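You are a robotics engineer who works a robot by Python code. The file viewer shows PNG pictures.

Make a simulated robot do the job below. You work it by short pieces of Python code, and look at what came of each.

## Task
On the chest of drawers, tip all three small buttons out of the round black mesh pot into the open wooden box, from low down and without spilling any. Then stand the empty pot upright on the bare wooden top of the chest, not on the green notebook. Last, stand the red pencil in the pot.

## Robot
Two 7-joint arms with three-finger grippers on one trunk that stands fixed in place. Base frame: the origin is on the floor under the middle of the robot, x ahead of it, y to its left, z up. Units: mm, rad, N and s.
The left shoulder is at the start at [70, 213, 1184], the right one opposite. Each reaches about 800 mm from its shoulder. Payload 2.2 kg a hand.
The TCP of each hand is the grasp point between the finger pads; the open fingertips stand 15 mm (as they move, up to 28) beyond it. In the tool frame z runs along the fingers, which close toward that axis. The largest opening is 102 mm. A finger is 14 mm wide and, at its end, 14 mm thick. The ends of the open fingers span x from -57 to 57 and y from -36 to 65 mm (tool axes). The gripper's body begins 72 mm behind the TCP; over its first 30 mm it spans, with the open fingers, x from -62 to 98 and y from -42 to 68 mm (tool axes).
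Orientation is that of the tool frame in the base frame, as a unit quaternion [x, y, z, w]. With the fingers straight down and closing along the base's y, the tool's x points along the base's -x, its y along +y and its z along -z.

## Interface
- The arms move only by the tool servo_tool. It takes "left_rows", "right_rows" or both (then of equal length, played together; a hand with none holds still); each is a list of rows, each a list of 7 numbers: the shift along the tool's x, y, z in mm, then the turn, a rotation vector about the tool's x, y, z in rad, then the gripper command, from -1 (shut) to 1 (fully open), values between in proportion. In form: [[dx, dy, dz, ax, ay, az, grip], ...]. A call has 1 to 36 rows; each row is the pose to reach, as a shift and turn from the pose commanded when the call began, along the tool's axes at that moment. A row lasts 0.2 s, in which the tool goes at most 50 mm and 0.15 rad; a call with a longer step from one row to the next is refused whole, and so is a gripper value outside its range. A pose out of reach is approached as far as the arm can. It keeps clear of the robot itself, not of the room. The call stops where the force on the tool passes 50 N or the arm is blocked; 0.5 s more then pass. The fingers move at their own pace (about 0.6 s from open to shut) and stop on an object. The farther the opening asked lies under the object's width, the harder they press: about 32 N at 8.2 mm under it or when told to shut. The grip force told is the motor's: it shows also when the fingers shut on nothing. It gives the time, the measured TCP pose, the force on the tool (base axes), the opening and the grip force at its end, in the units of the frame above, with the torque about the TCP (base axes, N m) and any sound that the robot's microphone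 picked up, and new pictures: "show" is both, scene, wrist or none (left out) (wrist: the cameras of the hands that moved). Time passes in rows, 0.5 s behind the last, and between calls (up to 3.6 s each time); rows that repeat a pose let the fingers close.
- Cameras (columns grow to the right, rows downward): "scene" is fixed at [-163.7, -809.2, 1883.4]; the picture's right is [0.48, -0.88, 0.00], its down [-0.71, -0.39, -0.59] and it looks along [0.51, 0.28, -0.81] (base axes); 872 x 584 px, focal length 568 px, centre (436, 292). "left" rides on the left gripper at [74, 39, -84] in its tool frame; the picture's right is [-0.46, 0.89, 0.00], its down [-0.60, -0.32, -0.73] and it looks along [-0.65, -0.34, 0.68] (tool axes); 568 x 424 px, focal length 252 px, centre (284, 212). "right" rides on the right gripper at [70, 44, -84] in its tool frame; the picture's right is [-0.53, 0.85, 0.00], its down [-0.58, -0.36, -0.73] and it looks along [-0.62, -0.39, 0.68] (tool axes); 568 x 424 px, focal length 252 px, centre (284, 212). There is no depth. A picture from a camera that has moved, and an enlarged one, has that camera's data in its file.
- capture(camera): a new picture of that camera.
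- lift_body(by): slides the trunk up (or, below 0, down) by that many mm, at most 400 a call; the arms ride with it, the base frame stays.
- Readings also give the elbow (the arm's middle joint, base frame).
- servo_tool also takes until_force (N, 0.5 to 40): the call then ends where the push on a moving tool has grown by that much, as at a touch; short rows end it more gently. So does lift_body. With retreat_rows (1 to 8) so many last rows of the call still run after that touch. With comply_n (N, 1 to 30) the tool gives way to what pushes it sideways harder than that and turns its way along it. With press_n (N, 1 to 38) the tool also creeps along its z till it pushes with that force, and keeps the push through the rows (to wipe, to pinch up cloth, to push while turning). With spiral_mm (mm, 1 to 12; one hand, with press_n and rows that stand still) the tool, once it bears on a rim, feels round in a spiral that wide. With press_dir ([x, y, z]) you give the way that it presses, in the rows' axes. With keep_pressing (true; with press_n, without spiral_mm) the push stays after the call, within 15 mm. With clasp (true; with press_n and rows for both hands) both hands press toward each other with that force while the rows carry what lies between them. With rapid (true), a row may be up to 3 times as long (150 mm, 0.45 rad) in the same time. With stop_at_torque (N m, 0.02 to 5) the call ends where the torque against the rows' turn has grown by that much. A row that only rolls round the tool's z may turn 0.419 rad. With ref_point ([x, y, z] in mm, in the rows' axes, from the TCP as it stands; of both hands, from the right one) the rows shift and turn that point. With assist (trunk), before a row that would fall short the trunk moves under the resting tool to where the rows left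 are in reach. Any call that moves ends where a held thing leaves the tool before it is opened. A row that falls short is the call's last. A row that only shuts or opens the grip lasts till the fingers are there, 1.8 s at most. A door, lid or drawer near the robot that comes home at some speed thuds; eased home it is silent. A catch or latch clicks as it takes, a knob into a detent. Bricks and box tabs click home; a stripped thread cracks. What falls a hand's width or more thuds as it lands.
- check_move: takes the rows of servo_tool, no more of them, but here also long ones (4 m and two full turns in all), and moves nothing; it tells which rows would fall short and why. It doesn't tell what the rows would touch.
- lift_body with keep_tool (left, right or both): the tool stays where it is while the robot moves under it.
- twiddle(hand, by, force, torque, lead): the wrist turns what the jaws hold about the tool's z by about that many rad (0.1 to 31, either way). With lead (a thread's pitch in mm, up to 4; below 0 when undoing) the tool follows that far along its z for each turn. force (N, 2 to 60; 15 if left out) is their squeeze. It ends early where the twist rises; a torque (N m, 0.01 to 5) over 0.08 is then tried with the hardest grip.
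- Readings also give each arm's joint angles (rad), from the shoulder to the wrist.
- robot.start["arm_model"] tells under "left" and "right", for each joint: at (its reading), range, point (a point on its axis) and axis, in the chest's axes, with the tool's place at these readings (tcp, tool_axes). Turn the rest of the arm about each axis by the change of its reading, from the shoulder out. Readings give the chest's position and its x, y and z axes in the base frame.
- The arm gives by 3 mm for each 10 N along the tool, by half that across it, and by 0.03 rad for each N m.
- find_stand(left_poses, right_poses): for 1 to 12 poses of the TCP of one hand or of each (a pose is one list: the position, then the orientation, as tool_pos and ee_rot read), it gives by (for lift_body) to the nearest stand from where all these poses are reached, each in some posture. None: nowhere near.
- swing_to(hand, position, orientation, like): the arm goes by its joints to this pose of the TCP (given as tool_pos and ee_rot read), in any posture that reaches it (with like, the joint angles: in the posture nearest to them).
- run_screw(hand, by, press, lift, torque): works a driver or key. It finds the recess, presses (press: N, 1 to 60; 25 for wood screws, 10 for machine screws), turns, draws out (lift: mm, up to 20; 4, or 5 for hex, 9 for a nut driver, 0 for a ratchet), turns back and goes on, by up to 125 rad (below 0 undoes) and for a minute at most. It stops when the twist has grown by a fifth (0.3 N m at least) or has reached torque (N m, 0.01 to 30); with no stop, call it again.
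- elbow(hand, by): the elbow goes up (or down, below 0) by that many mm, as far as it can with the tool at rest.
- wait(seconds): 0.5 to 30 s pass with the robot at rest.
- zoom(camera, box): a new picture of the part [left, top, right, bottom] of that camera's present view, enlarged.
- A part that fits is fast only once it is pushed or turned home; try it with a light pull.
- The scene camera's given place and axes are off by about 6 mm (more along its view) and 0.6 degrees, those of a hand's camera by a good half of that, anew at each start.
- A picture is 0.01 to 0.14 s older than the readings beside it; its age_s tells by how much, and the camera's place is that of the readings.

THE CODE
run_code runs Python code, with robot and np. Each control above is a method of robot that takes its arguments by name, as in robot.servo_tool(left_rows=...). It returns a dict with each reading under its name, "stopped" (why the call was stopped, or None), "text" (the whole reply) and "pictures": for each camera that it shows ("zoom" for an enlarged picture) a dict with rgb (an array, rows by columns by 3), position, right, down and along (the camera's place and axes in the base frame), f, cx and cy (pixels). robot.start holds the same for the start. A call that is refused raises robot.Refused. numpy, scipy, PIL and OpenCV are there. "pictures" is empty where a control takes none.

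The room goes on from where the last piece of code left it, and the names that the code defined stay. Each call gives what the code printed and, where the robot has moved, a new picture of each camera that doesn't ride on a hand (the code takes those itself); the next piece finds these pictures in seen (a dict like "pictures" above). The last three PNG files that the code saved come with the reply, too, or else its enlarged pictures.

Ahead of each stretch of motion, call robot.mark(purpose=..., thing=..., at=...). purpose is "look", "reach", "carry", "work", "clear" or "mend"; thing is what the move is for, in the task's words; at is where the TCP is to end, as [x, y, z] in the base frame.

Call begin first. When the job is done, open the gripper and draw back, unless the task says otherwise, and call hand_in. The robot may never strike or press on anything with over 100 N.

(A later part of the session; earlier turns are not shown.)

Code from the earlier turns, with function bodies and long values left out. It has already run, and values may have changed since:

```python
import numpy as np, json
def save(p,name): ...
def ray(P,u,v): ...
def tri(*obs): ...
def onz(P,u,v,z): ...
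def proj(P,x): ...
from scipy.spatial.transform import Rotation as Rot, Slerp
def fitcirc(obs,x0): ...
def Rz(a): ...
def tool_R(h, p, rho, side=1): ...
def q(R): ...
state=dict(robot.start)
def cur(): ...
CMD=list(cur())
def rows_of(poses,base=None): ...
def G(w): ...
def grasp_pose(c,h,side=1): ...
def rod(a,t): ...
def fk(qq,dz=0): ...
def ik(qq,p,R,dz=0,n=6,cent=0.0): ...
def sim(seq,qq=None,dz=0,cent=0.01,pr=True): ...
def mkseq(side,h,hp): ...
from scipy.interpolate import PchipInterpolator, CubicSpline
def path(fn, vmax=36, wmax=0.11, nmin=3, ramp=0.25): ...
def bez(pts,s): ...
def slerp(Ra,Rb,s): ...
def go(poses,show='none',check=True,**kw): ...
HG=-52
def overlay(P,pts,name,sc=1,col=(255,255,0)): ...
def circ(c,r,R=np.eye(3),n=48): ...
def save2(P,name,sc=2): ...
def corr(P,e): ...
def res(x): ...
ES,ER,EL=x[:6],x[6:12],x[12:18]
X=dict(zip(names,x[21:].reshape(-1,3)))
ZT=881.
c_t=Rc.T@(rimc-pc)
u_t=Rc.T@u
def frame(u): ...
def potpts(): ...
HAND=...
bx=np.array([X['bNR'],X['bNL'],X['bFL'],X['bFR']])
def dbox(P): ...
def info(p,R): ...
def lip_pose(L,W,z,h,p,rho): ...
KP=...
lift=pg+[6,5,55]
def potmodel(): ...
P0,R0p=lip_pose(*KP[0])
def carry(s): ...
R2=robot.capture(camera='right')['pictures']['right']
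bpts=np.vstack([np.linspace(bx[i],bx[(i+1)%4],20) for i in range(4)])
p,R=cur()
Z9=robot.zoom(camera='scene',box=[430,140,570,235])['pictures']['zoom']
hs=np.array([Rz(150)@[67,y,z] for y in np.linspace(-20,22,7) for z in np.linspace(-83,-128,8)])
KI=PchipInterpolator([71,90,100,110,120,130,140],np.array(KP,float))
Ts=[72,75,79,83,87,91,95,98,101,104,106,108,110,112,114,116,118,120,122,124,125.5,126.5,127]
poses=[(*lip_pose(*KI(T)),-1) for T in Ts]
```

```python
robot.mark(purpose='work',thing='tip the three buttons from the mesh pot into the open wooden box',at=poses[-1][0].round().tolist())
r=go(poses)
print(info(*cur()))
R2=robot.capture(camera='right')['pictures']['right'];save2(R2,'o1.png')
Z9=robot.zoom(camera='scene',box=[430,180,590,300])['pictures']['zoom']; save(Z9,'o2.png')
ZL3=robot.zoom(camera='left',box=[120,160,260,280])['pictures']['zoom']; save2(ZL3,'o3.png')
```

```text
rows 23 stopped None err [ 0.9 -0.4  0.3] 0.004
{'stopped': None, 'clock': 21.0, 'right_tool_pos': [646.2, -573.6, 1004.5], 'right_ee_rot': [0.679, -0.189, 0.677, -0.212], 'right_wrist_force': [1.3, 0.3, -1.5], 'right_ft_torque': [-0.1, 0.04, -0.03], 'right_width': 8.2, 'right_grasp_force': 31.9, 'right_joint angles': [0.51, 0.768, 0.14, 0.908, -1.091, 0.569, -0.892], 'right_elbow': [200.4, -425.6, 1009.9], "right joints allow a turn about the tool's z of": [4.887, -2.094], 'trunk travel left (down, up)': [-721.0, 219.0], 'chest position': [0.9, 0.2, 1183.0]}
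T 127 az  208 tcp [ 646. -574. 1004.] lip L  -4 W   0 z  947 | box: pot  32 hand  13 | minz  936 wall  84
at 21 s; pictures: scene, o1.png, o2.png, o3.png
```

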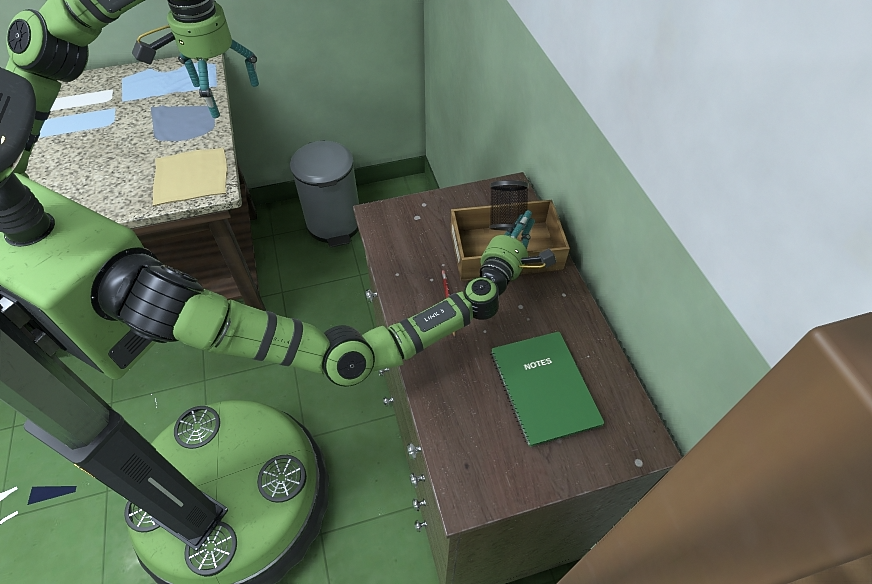

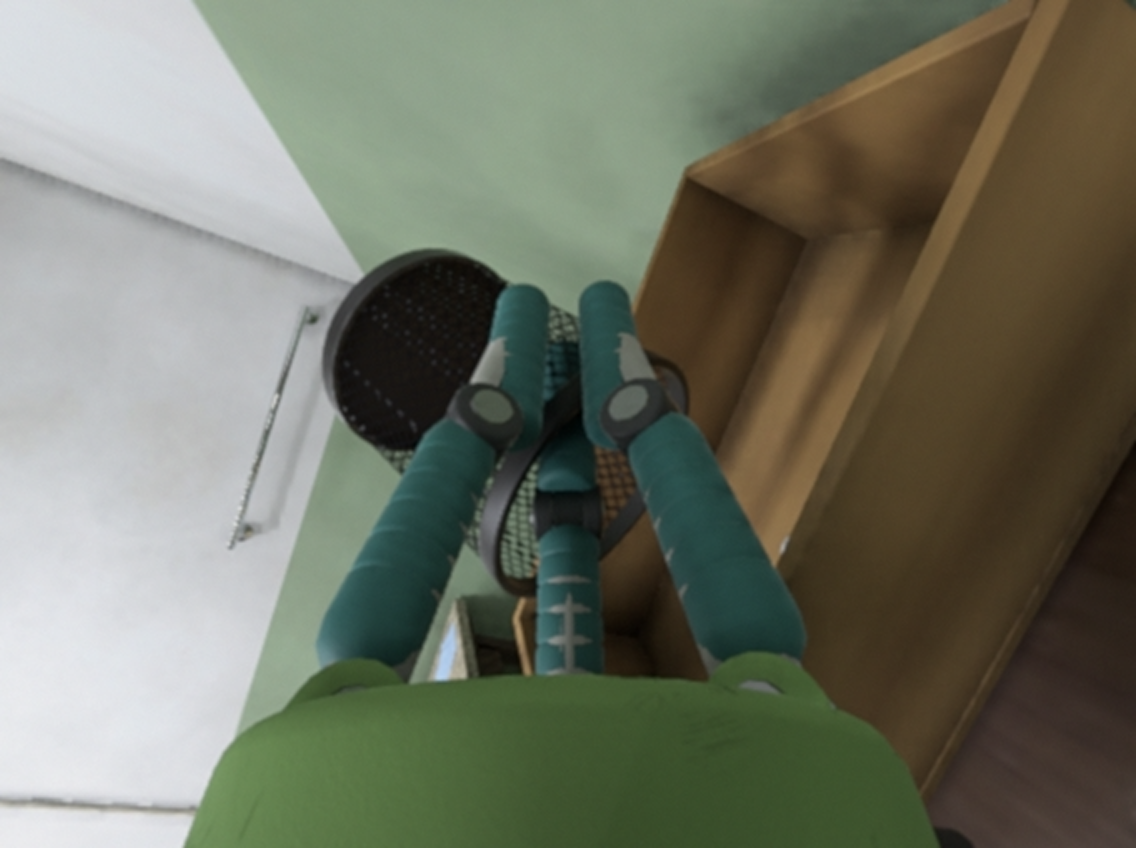

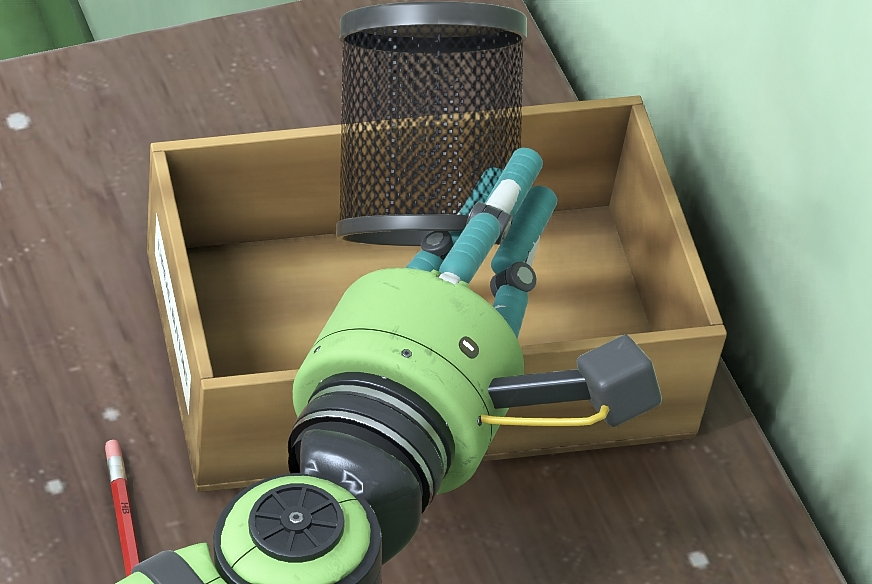

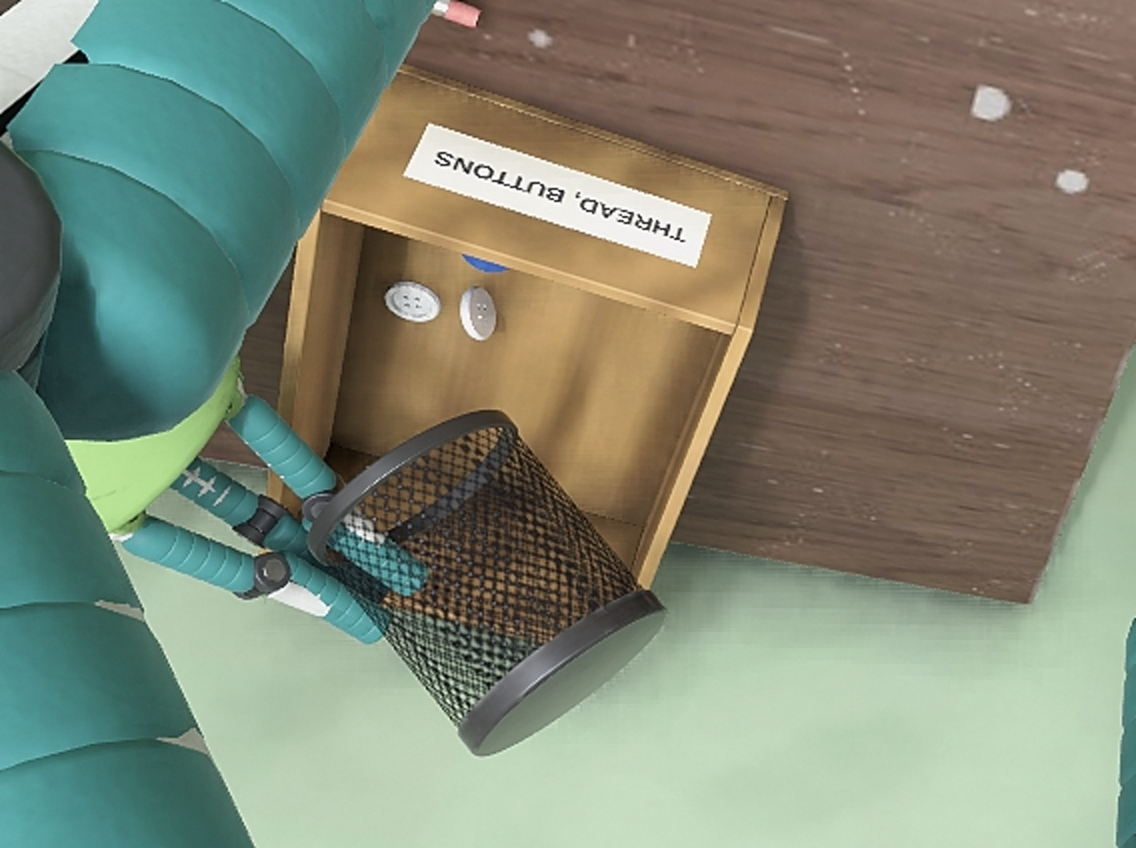

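```python
Z9=robot.zoom(camera='scene',box=[460,168,570,242])['pictures']['zoom']
ZL3=robot.zoom(camera='left',box=[135,210,215,270])['pictures']['zoom']
def potmodel(r=40.3):
    p,R=cur();return p+np.vstack([circ(c_t,r,frame(u_t),72),circ(c_t-98*u_t,r,frame(u_t),72)])@R.T
overlay(corr(Z9,ES),potmodel(),'o2.png',1);overlay(corr(ZL3,EL),potmodel(),'o3.png',2)
```

```text
at 21 s; pictures: o2.png, o3.png
```

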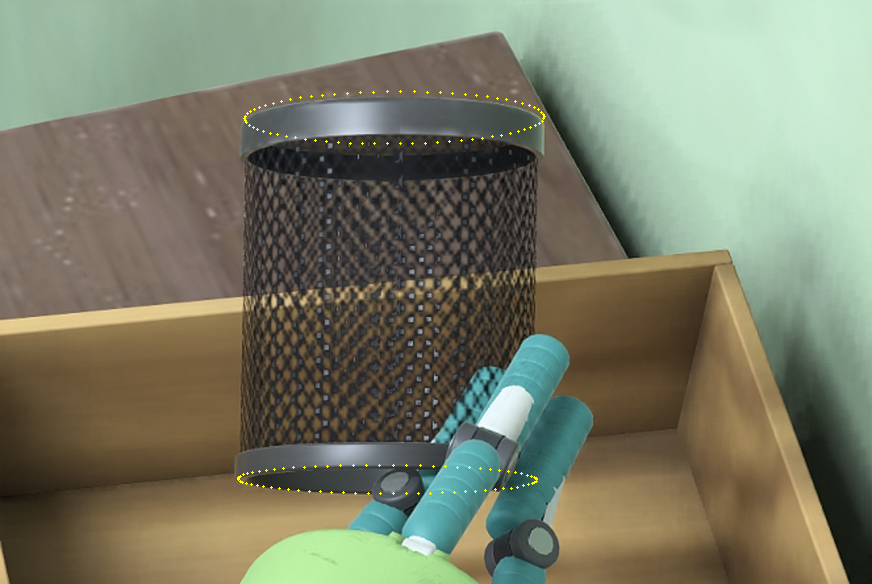

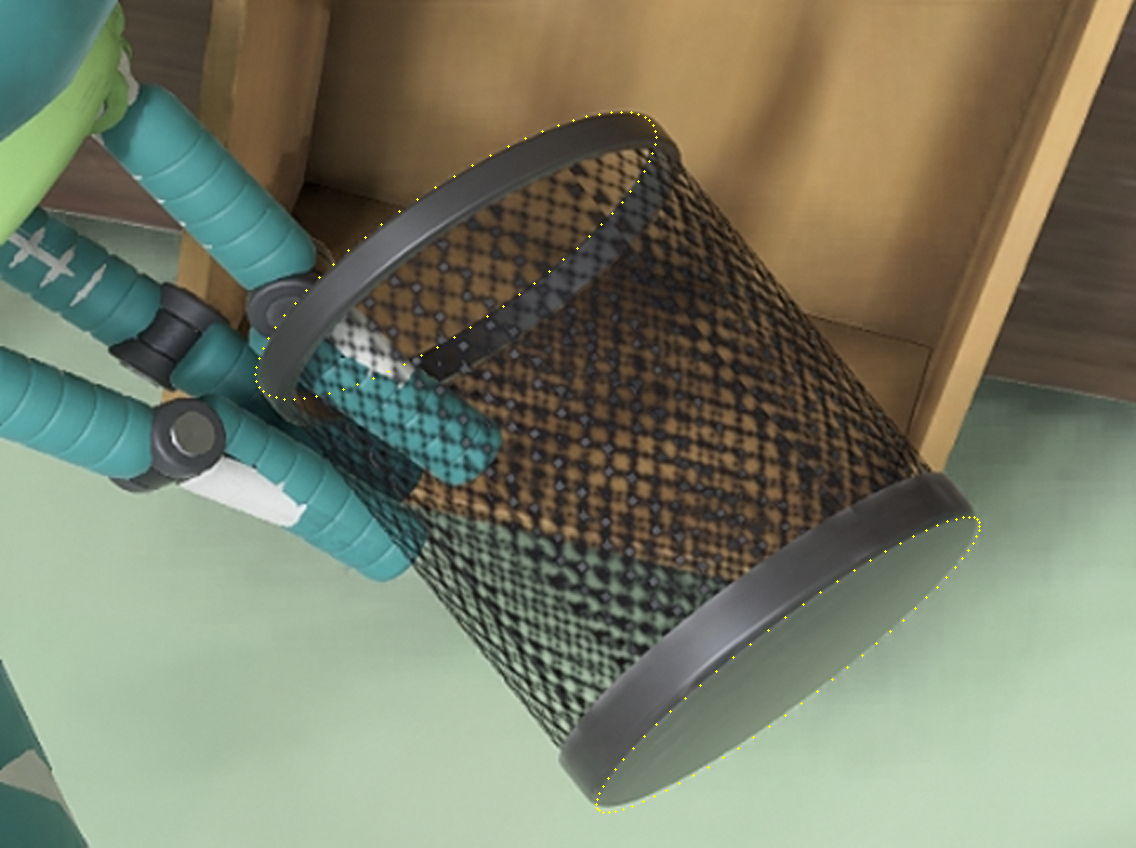

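```python
PLACE=np.array([511,-612,ZT]);HP=-35
Rn=tool_R(HP,45,0);u=Rn@u_t;fix=np.cross(u,[0,0,1.]);Rp=Rot.from_rotvec(fix).as_matrix()@Rn
pp=PLACE+[0,0,98]-Rp@c_t;print(pp,Rp@u_t)
pa,Ra=CMD;k0=KI(127)
above=pp+[0,0,10]
def back(s):
    k=min(1,s/0.8);k=1-(1-k)**1.3
    R=Rot.from_rotvec(fix*k).as_matrix()@tool_R(k0[3]+(HP-k0[3])*min(1,s/.9)**1.8,k0[4]+(45-k0[4])*k,k0[5]*(1-k))
    return SP(s),R,-1
SP=CubicSpline([0,.16,.33,.55,.74,.88,1],[pa,[668,-548,1062],[655,-545,1102],[597,-560,1100],above+[9,2,88],above+[0,0,42],above],bc_type='natural')
poses=path(back,vmax=26,wmax=0.125,ramp=0.17)
for p_,R_,g in poses: print(info(p_,R_))
e=X['eraser']-X['tip'];e[2]=0;PL=np.linalg.norm(e);e/=PL;HE=np.rad2deg(np.arctan2(e[1],e[0]))
gp=X['eraser']-42*e;gp[2]=ZT+29
later=[(pp,Rp,0),(pp-Rp[:,2]*70+[0,0,20],Rp,0),(gp+[0,0,90],tool_R(HE,90,60),0),(gp,tool_R(HE,90,60),0),(gp+[0,0,120],tool_R(HE,90,60),0),(PLACE+[10,0,260],tool_R(0,22,60),0),(PLACE+[-10,0,138],tool_R(0,22,60),0)]
sim(poses[::4]+later)
print(len(poses),robot.check_move(right_rows=rows_of(poses[::2]+later))['text'])
```

```text
[ 529.25614932 -576.30768819  971.90973276] [1.69319022e-06 1.42370600e-05 1.00000000e+00]
T 126 az  208 tcp [ 646. -573. 1005.] lip L  -5 W  -0 z  947 | box: pot  32 hand  14 | minz  937 wall  85
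T 125 az  209 tcp [ 647. -571. 1008.] lip L  -5 W   0 z  948 | box: pot  31 hand  18 | minz  942 wall  86
T 123 az  211 tcp [ 650. -569. 1014.] lip L  -6 W   1 z  951 | box: pot  30 hand  19 | minz  948 wall  86
T 119 az  213 tcp [ 654. -565. 1021.] lip L  -6 W   2 z  955 | box: pot  30 hand  18 | minz  954 wall  87
T 114 az  216 tcp [ 658. -560. 1031.] lip L  -5 W   2 z  961 | box: pot  30 hand  22 | minz  960 wall  88
T 109 az  218 tcp [ 662. -556. 1041.] lip L  -4 W   2 z  968 | box: pot  31 hand  31 | minz  966 wall  89
T 103 az  219 tcp [ 666. -552. 1051.] lip L  -3 W  -1 z  975 | box: pot  34 hand  44 | minz  974 wall  89
T  97 az  221 tcp [ 668. -548. 1061.] lip L  -1 W  -4 z  983 | box: pot  36 hand  58 | minz  982 wall  90
T  91 az  222 tcp [ 669. -546. 1070.] lip L   0 W -10 z  992 | box: pot  38 hand  74 | minz  991 wall  91
T  86 az  223 tcp [ 668. -544. 1079.] lip L   2 W -18 z 1001 | box: pot  38 hand  90 | minz  992 wall  92
T  80 az  223 tcp [ 666. -544. 1087.] lip L   4 W -27 z 1011 | box: pot  36 hand 106 | minz  991 wall  92
T  74 az  224 tcp [ 663. -544. 1094.] lip L   5 W -37 z 1020 | box: pot  37 hand 116 | minz  991 wall  93
T  67 az  224 tcp [ 658. -544. 1099.] lip L   7 W -48 z 1029 | box: pot  43 hand 121 | minz  990 wall  95
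T  61 az  225 tcp [ 653. -546. 1104.] lip L   7 W -61 z 1038 | box: pot  54 hand 125 | minz  989 wall  96
T  55 az  225 tcp [ 646. -547. 1106.] lip L   8 W -74 z 1045 | box: pot  66 hand 127 | minz  988 wall  98
T  49 az  225 tcp [ 637. -549. 1107.] lip L   8 W -87 z 1053 | box: pot  58 hand 128 | minz  987 wall 100
T  42 az  225 tcp [ 628. -552. 1107.] lip L   7 W-101 z 1059 | box: pot  42 hand 125 | minz  986 wall 103
T  36 az  225 tcp [ 617. -555. 1105.] lip L   5 W-116 z 1064 | box: pot  30 hand 120 | minz  984 wall 107
T  30 az  224 tcp [ 604. -558. 1102.] lip L   2 W-132 z 1069 | box: pot  31 hand 115 | minz  984 wall 112
T  23 az  224 tcp [ 588. -562. 1098.] lip L  -2 W-149 z 1074 | box: pot  39 hand 110 | minz  983 wall 118
T  17 az  223 tcp [ 571. -566. 1092.] lip L  -7 W-167 z 1077 | box: pot  45 hand 105 | minz  983 wall 125
T  11 az  221 tcp [ 554. -571. 1084.] lip L -13 W-184 z 1077 | box: pot  43 hand 100 | minz  980 wall 133
T   4 az  217 tcp [ 538. -574. 1069.] lip L -21 W-199 z 1071 | box: pot  46 hand  91 | minz  973 wall 140
T   0 az  176 tcp [ 530. -576. 1045.] lip L -51 W-197 z 1052 | box: pot  53 hand  74 | minz  954 wall 146
T   0 az  173 tcp [ 529. -576. 1022.] lip L -56 W-198 z 1029 | box: pot  56 hand  57 | minz  931 wall 150
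T   0 az   83 tcp [ 529. -576. 1005.] lip L -59 W-144 z 1012 | box: pot  56 hand  45 | minz  914 wall 151
T   0 az   83 tcp [ 529. -576.  992.] lip L -59 W-144 z  999 | box: pot  56 hand  39 | minz  901 wall 150
T   0 az   83 tcp [ 529. -576.  984.] lip L -59 W-144 z  991 | box: pot  56 hand  36 | minz  893 wall 150
T   0 az   83 tcp [ 529. -576.  982.] lip L -59 W-144 z  989 | box: pot  56 hand  36 | minz  891 wall 150
[ 0.5   0.77  0.13  0.92 -1.1   0.56 -0.89] 0.0 0.0 elbow [ 198. -427. 1011.] wrist [ 432. -580. 1005.]
[ 0.54  0.89 -0.06  1.04 -1.27  0.46 -0.81] 0.0 0.0 elbow [ 193. -445. 1033.] wrist [ 445. -566. 1048.]
[ 0.71  1.06 -0.38  1.16 -1.65  0.44 -0.63] 0.0 0.0 elbow [ 193. -470. 1081.] wrist [ 460. -546. 1117.]
[ 0.87  1.15 -0.54  1.25 -1.89  0.63 -0.73] 0.0 0.0 elbow [ 191. -482. 1114.] wrist [ 459. -534. 1176.]
[ 0.97  1.25 -0.64  1.35 -1.97  0.82 -1.  ] 0.0 0.0 elbow [ 176. -494. 1139.] wrist [ 444. -527. 1212.]
[ 0.97  1.41 -0.73  1.51 -1.98  0.97 -1.29] 0.0 0.0 elbow [ 139. -507. 1162.] wrist [ 411. -523. 1226.]
[ 0.87  1.47 -0.83  1.64 -2.17  1.05 -1.21] 0.0 0.0 elbow [ 124. -511. 1164.] wrist [ 403. -499. 1176.]
[ 0.81  1.45 -0.88  1.63 -2.25  0.97 -1.11] 0.0 0.0 elbow [ 126. -510. 1156.] wrist [ 405. -496. 1136.]
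[ 0.79  1.44 -0.89  1.62 -2.26  0.95 -1.1 ] 0.0 0.0 elbow [ 127. -509. 1154.] wrist [ 405. -496. 1126.]
[ 0.84  1.62 -0.83  1.87 -2.15  1.09 -1.05] 0.0 0.0 elbow [  88. -515. 1194.] wrist [ 364. -470. 1196.]
[ 1.21  1.05 -0.88  1.25 -1.86  1.86 -1.59] 0.0 0.0 elbow [ 235. -464. 1141.] wrist [ 505. -466. 1213.]
[ 1.06  1.06 -0.97  1.24 -1.85  1.63 -1.59] 0.0 0.0 elbow [ 225. -465. 1115.] wrist [ 505. -466. 1123.]
[ 1.35  1.06 -0.99  1.24 -1.81  1.89 -1.58] 0.0 0.0 elbow [ 237. -465. 1162.] wrist [ 505. -466. 1243.]
[ 1.09  1.71 -1.05  1.44 -1.01  0.5  -1.59] 0.0 0.0 elbow [  61. -515. 1205.] wrist [ 323. -612. 1221.]
[ 1.38  1.72 -1.7   1.47 -0.26  0.26 -2.38] 0.0 0.0 elbow [  54. -515. 1183.] wrist [ 303. -612. 1099.]
29 every row is in reach
at 21 s; pictures: scene
```

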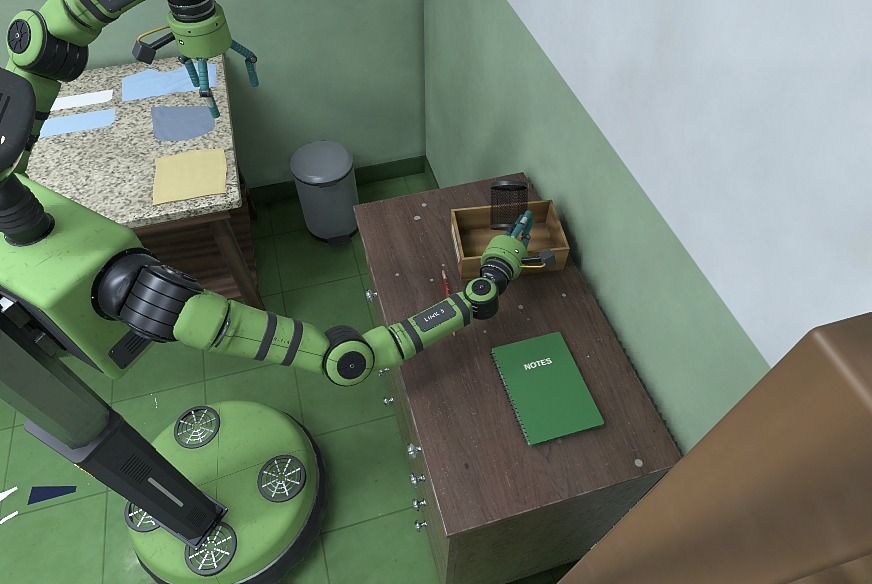

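```python
robot.mark(purpose='carry',thing='empty mesh pot, to the bare wooden top of the chest',at=pp.round().tolist())
r=go(poses)
r=go([(above-[0,0,d],Rp,-1) for d in (3,5.5,7.5,9,10.2,11.4,12.6,13.8)],until_force=3)
print(info(*cur()))
R2=robot.capture(camera='right')['pictures']['right'];overlay(corr(R2,ER),potmodel(),'o1.png',2)
Z9=robot.zoom(camera='scene',box=[420,210,600,360])['pictures']['zoom']; overlay(corr(Z9,ES),potmodel(),'o2.png',1)
```

```text
rows 29 stopped None err [-0.1  0.  -0.5] 0.006
{'stopped': None, 'clock': 27.1, 'right_tool_pos': [529.2, -576.3, 981.4], 'right_ee_rot': [0.689, 0.622, 0.1, 0.358], 'right_wrist_force': [-0.1, 0.2, -0.9], 'right_ft_torque': [0.03, -0.04, -0.01], 'right_width': 8.2, 'right_grasp_force': 32.0, 'right_joint angles': [0.738, 1.436, -0.794, 1.623, -2.248, 0.981, -1.129], 'right_elbow': [121.4, -509.2, 1150.4], "right joints allow a turn about the tool's z of": [4.887, -1.92], 'trunk travel left (down, up)': [-721.0, 219.0], 'chest position': [0.9, 0.1, 1183.0]}
rows 8 stopped stopped in row 8 (right hand): the force on the tool changed by as much as was asked; the commanded pose now lies on the row's line, as far along as the tool got err [-0.8  0.5  2.4] 0.007
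{'stopped': "stopped in row 8 (right hand): the force on the tool changed by as much as was asked; the commanded pose now lies on the row's line, as far along as the tool got", 'clock': 29.5, 'right_tool_pos': [528.5, -575.8, 970.5], 'right_ee_rot': [0.687, 0.622, 0.096, 0.362], 'right_wrist_force': [0.8, -0.1, 1.0], 'right_ft_torque': [-0.01, 0.04, -0.01], 'right_width': 8.2, 'right_grasp_force': 31.8, 'right_joint angles': [0.717, 1.429, -0.806, 1.62, -2.279, 0.958, -1.105], 'right_elbow': [127.3, -508.4, 1146.4], "right joints allow a turn about the tool's z of": [4.887, -1.92], 'trunk travel left (down, up)': [-721.0, 219.0], 'chest position': [0.7, 0.3, 1182.9], 'stopped in row 8 (right hand)': "the force on the tool changed by as much as was asked; the commanded pose now lies on the row's line, as far along as the tool got"}
T   0 az   81 tcp [ 528. -576.  970.] lip L -58 W-143 z  978 | box: pot  56 hand  35 | minz  880 wall 151
at 30 s; pictures: scene, o1.png, o2.png
```

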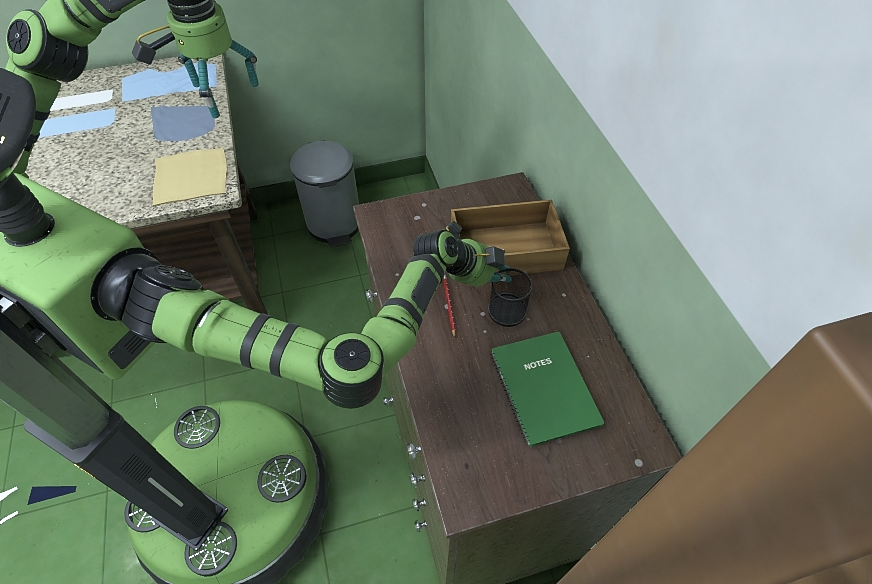

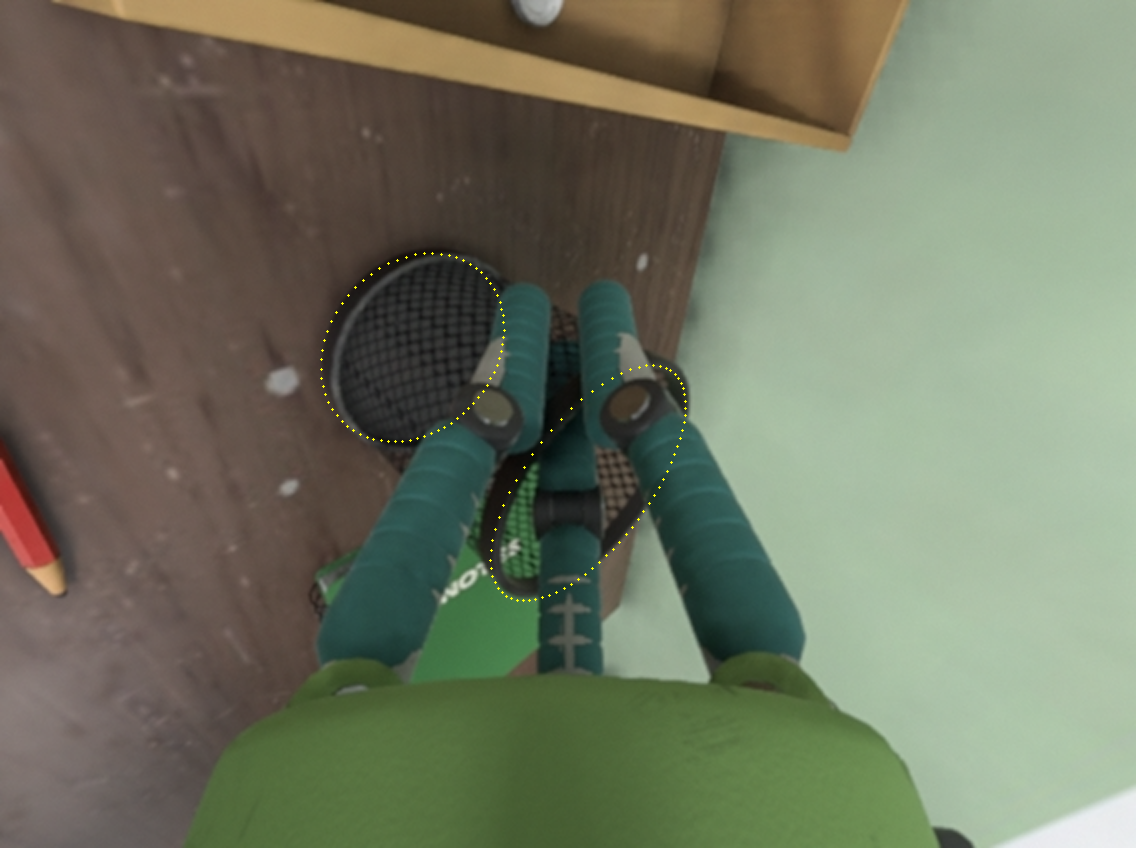

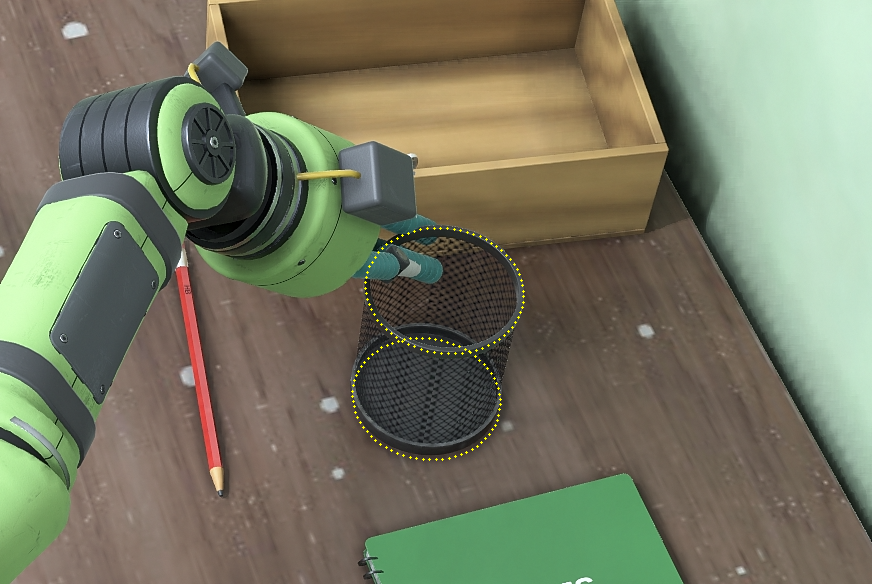

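```python
ZT=880.3
pa,Ra=CMD
out=pa-Ra[:,2]*42+[0,0,22]
robot.mark(purpose='clear',thing='empty mesh pot',at=out.round().tolist())
poses=[(pa,Ra,G(w)) for w in (16,26,34)]+path(lambda s:(bez([pa,pa-Ra[:,2]*15+[0,0,14],out],s),Ra,G(34)),vmax=18)
r=go(poses)
gp=X['eraser']-43*e;gp[2]=ZT+29
Rpen=tool_R(HE,90,60)
pre=gp+[0,0,82]
robot.mark(purpose='reach',thing='red pencil',at=gp.round().tolist())
poses=path(lambda s:(bez([out,out+[-15,25,12],pre+[-8,0,35],pre],s),slerp(Ra,Rpen,min(1,s/.92)),G(34-4*s)),vmax=30,wmax=0.12)
print([round(dbox(p_+HAND@R_.T)) for p_,R_,g in poses])
r=go(poses)
ppts=np.linspace(X['tip'],X['eraser'],30)
R3=robot.capture(camera='right')['pictures']['right'];overlay(corr(R3,ER),np.vstack([ppts,bpts]),'o1.png',2)
Z9=robot.zoom(camera='scene',box=[400,210,580,360])['pictures']['zoom']; save(Z9,'o2.png')
```

```text
rows 8 stopped None err [ 1.6 -0.5 -0.4] 0.0
{'stopped': None, 'clock': 32.2, 'right_tool_pos': [505.6, -560.4, 1022.3], 'right_ee_rot': [0.687, 0.622, 0.096, 0.362], 'right_wrist_force': [-0.4, -0.5, 0.4], 'right_ft_torque': [0.0, 0.0, 0.0], 'right_width': 31.9, 'right_grasp_force': 0.0, 'right_joint angles': [0.749, 1.55, -0.761, 1.782, -2.196, 1.058, -1.079], 'right_elbow': [101.6, -516.3, 1180.1], "right joints allow a turn about the tool's z of": [4.014, -1.92], 'trunk travel left (down, up)': [-721.0, 219.0], 'chest position': [0.6, 0.4, 1183.0]}
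[65, 65, 63, 57, 51, 45, 38, 29, 24, 20]
rows 10 stopped None err [ 1.3 -1.   0.2] 0.007
{'stopped': None, 'clock': 34.9, 'right_tool_pos': [505.5, -467.5, 991.5], 'right_ee_rot': [0.665, 0.747, 0.003, -0.001], 'right_wrist_force': [-0.9, 0.0, -0.7], 'right_ft_torque': [0.02, 0.0, 0.02], 'right_width': 29.0, 'right_grasp_force': 0.0, 'right_joint angles': [1.133, 1.03, -0.766, 1.25, -1.923, 1.883, -1.611], 'right_elbow': [236.1, -461.6, 1129.1], "right joints allow a turn about the tool's z of": [4.538, -1.396], 'trunk travel left (down, up)': [-721.0, 219.0], 'chest position': [0.8, 0.3, 1183.0]}
at 35 s; pictures: scene, o1.png, o2.png
```

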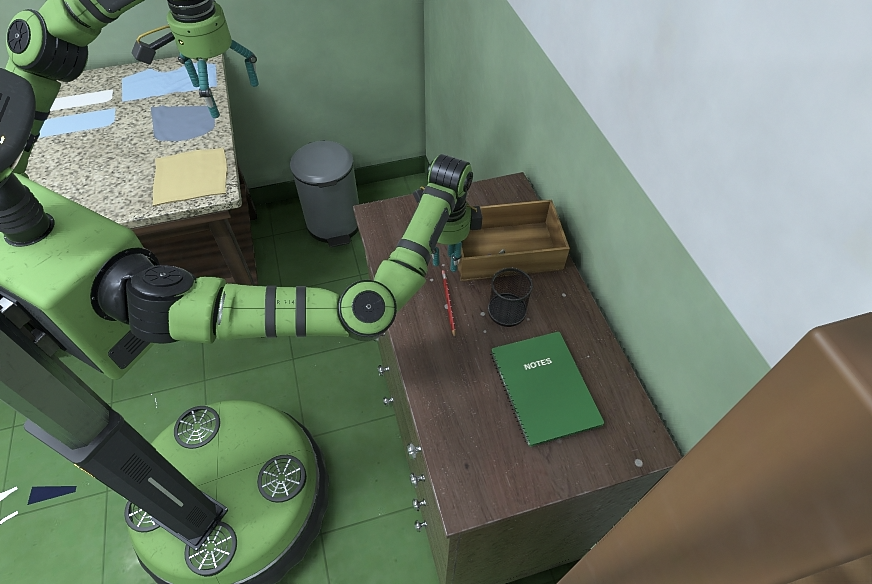

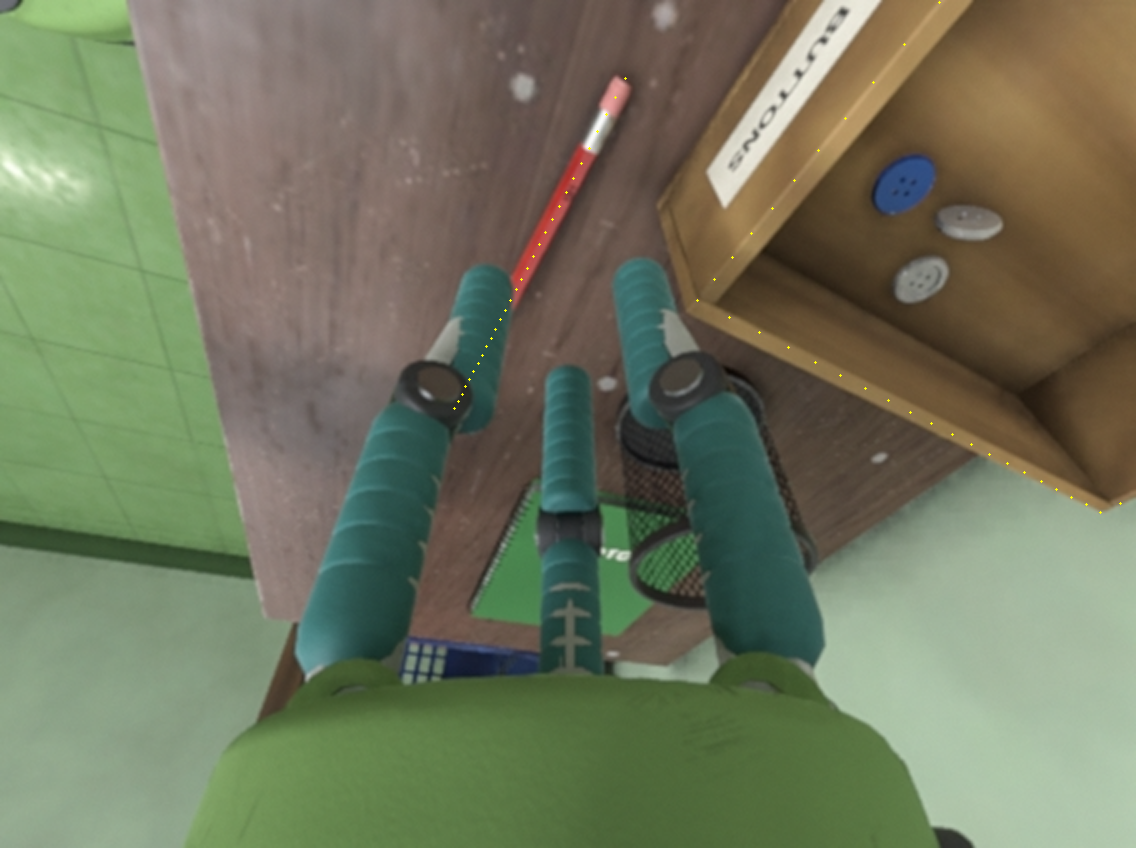

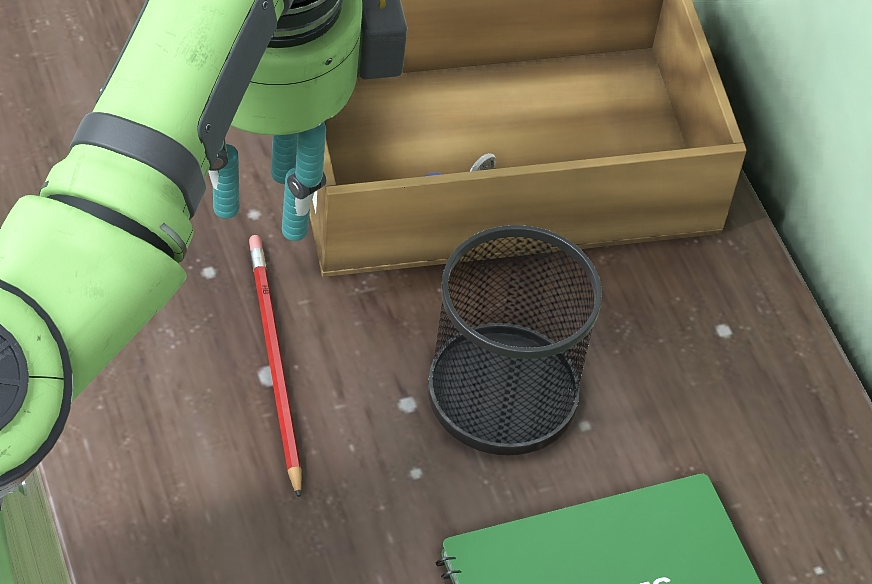

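```python
Rc3=corr(R3,ER)
a_=onz(Rc3,621/2,78/2,ZT+3.6);b_=onz(Rc3,522/2,276/2,ZT+3.6);lat=np.array([e[1],-e[0],0])
print(a_,b_,(a_-X['eraser'])@lat,(b_-X['eraser'])@lat,(a_-X['eraser'])@e)
gp=X['eraser']-45*e+lat*3.0;gp[2]=ZT+28
def fingerpts(w):
    r=w/2+7;P=[]
    for a in (90,210,330):
        P+= [Rz(a)@[r+6+8*np.cos(t),y,-21+8*np.sin(t)] for t in np.linspace(0,6.28,12) for y in (-9,9)]
        for z,rr in [(-72,31),(-55,30),(-38,29)]+[(z,r) for z in range(-20,29,8)]: P+=[Rz(a)@[rr+7.5*np.cos(t),7.5*np.sin(t),z] for t in np.linspace(0,6.28,12)]
    return np.array(P)
print('box gap',dbox(gp+fingerpts(26)@Rpen.T))
pa,Ra=CMD;low=gp+[0,0,5]
robot.mark(purpose='reach',thing='red pencil',at=gp.round().tolist())
r=go(path(lambda s:(bez([pa,low+[0,0,30],low],s),Rpen,G(26.5)),vmax=18))
r=go([(low-[0,0,d],Rpen,G(26.5)) for d in (1.5,3,4,5,6,7,8)],until_force=2.5)
R3=robot.zoom(camera='right',box=[170,40,410,220])['pictures']['zoom'];save2(R3,'o1.png')
Z9=robot.zoom(camera='scene',box=[400,240,520,340])['pictures']['zoom']; save(Z9,'o2.png')
```

```text
[ 537.7 -440.5  883.9] [ 471.6 -490.5  883.9] -1.0004899939123302 -0.051373716349478814 -0.5697517350712563
box gap 7.23130431537561
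rows 6 stopped None err [0.7 0.7 0.3] 0.007
{'stopped': None, 'clock': 36.5, 'right_tool_pos': [505.0, -469.4, 913.6], 'right_ee_rot': [0.665, 0.747, 0.003, -0.001], 'right_wrist_force': [1.3, 0.2, 0.0], 'right_ft_torque': [0.01, 0.01, 0.01], 'right_width': 23.9, 'right_grasp_force': 0.1, 'right_joint angles': [0.981, 1.021, -0.798, 1.216, -1.932, 1.695, -1.632], 'right_elbow': [223.8, -459.9, 1102.0], "right joints allow a turn about the tool's z of": [4.887, -1.396], 'trunk travel left (down, up)': [-721.0, 219.0], 'chest position': [0.7, 0.3, 1183.0]}
rows 7 stopped stopped in row 7 (right hand): the force on the tool changed by as much as was asked; the commanded pose now lies on the row's line, as far along as the tool got err [ 0.7 -0.3  1.7] 0.007
{'stopped': "stopped in row 7 (right hand): the force on the tool changed by as much as was asked; the commanded pose now lies on the row's line, as far along as the tool got", 'clock': 38.8, 'right_tool_pos': [505.0, -470.4, 907.0], 'right_ee_rot': [0.665, 0.747, 0.002, -0.002], 'right_wrist_force': [-0.1, -0.6, 0.7], 'right_ft_torque': [0.0, 0.02, 0.0], 'right_width': 24.4, 'right_grasp_force': 0.2, 'right_joint angles': [0.97, 1.019, -0.801, 1.211, -1.934, 1.679, -1.634], 'right_elbow': [226.0, -459.9, 1101.2], "right joints allow a turn about the tool's z of": [4.887, -1.396], 'trunk travel left (down, up)': [-721.0, 219.0], 'chest position': [0.7, 0.2, 1182.9], 'stopped in row 7 (right hand)': "the force on the tool changed by as much as was asked; the commanded pose now lies on the row's line, as far along as the tool got"}
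at 39 s; pictures: scene, o1.png, o2.png
```

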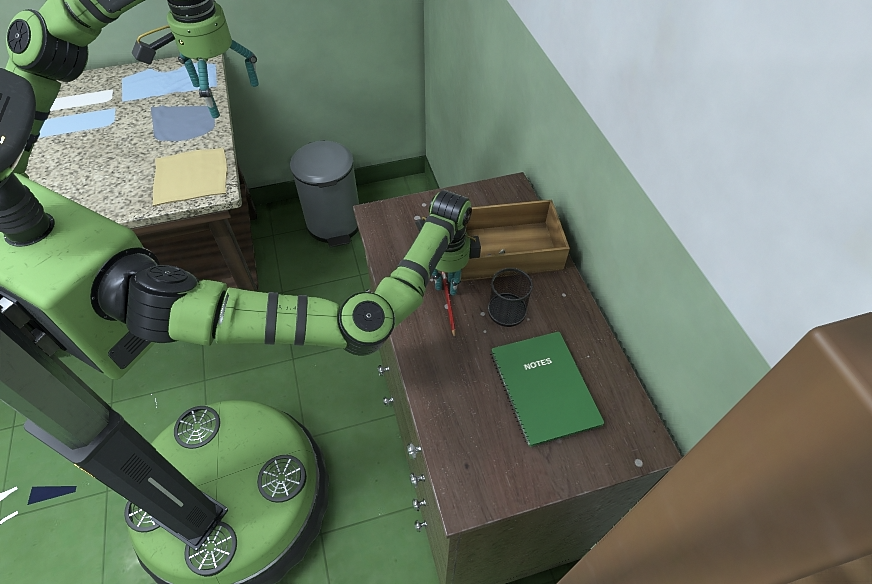

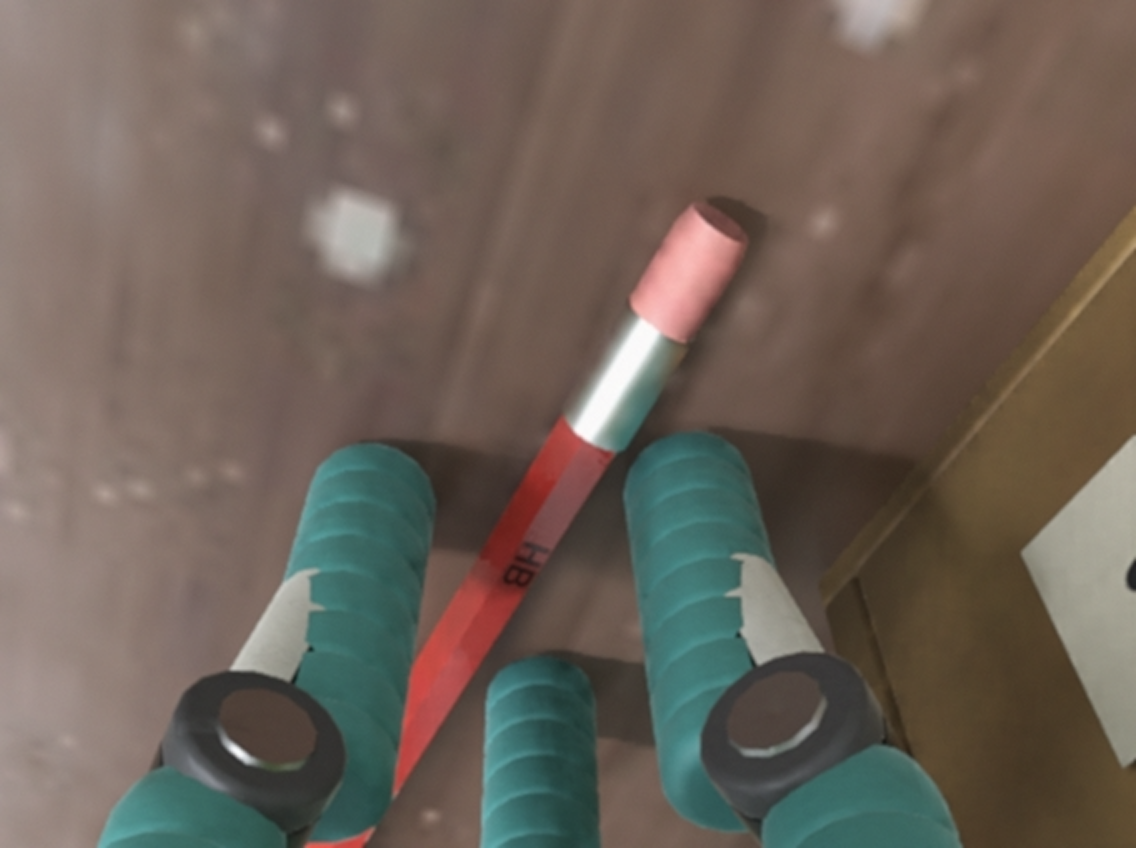

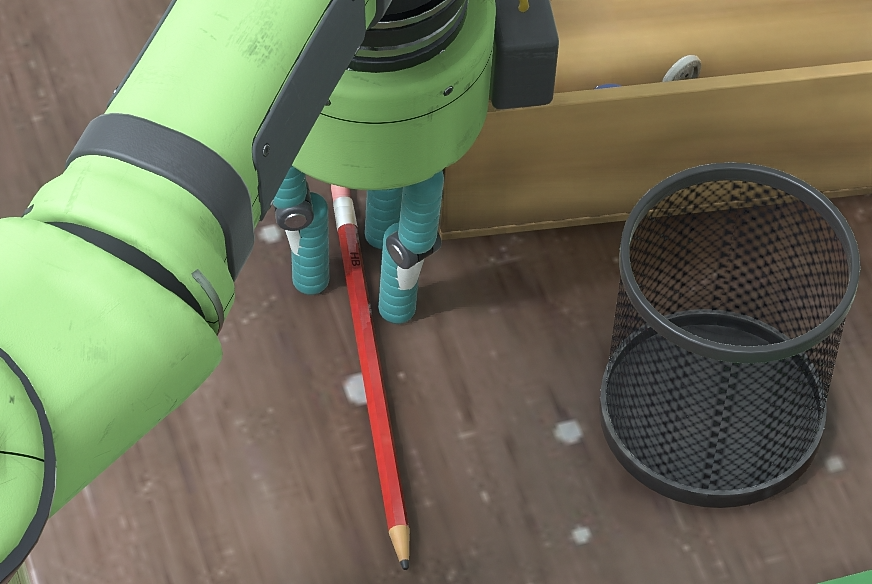

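```python
pa,Ra=CMD;GP=G(8.5)
r=go([(pa,Ra,g) for g in (G(19),GP,GP)])
R3=robot.zoom(camera='right',box=[170,40,410,220])['pictures']['zoom'];save2(R3,'o1.png')
print(state['right_width'],state['right_grasp_force'])
pgr,Rgr=cur()
if state['right_width']>9.5 and state['right_grasp_force']>8:
    robot.mark(purpose='carry',thing='red pencil',at=(PLACE+[0,0,135]).round().tolist())
    up=pa+[0,0,50]-lat*4
    r=go(path(lambda s:(bez([pa,pa+[0,0,25],up],s),Ra,GP),vmax=16))
    R4=robot.zoom(camera='right',box=[170,40,410,220])['pictures']['zoom'];save2(R4,'o3.png')
Z9=robot.zoom(camera='scene',box=[400,240,550,340])['pictures']['zoom']; save(Z9,'o2.png')
```

```text
rows 3 stopped None err [-0.1  0.  -0.1] 0.009
{'stopped': None, 'clock': 40.0, 'right_tool_pos': [504.9, -470.4, 906.9], 'right_ee_rot': [0.668, 0.744, 0.002, -0.001], 'right_wrist_force': [0.5, -0.7, -0.3], 'right_mean force': [-0.1, -0.09, 0.28], 'right_ft_torque': [-0.02, 0.02, 0.0], 'right_width': 11.2, 'right_grasp_force': 20.0, 'right_joint angles': [0.97, 1.019, -0.799, 1.211, -1.934, 1.679, -1.627], 'right_elbow': [225.2, -457.3, 1099.5], "right joints allow a turn about the tool's z of": [4.887, -1.396], 'trunk travel left (down, up)': [-721.0, 219.0], 'chest position': [0.7, 0.3, 1183.0]}
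11.2 20.0
rows 5 stopped None err [ 1.3 -0.  -0.6] 0.009
{'stopped': None, 'clock': 41.5, 'right_tool_pos': [503.9, -467.2, 956.4], 'right_ee_rot': [0.668, 0.744, 0.002, -0.001], 'right_wrist_force': [0.2, -0.2, 0.1], 'right_ft_torque': [-0.02, -0.01, -0.04], 'right_width': 11.2, 'right_grasp_force': 20.3, 'right_joint angles': [1.058, 1.04, -0.787, 1.26, -1.915, 1.796, -1.597], 'right_elbow': [226.9, -462.1, 1118.0], "right joints allow a turn about the tool's z of": [4.712, -1.396], 'trunk travel left (down, up)': [-721.0, 219.0], 'chest position': [0.7, 0.3, 1183.0]}
at 42 s; pictures: scene, o1.png, o3.png, o2.png
```

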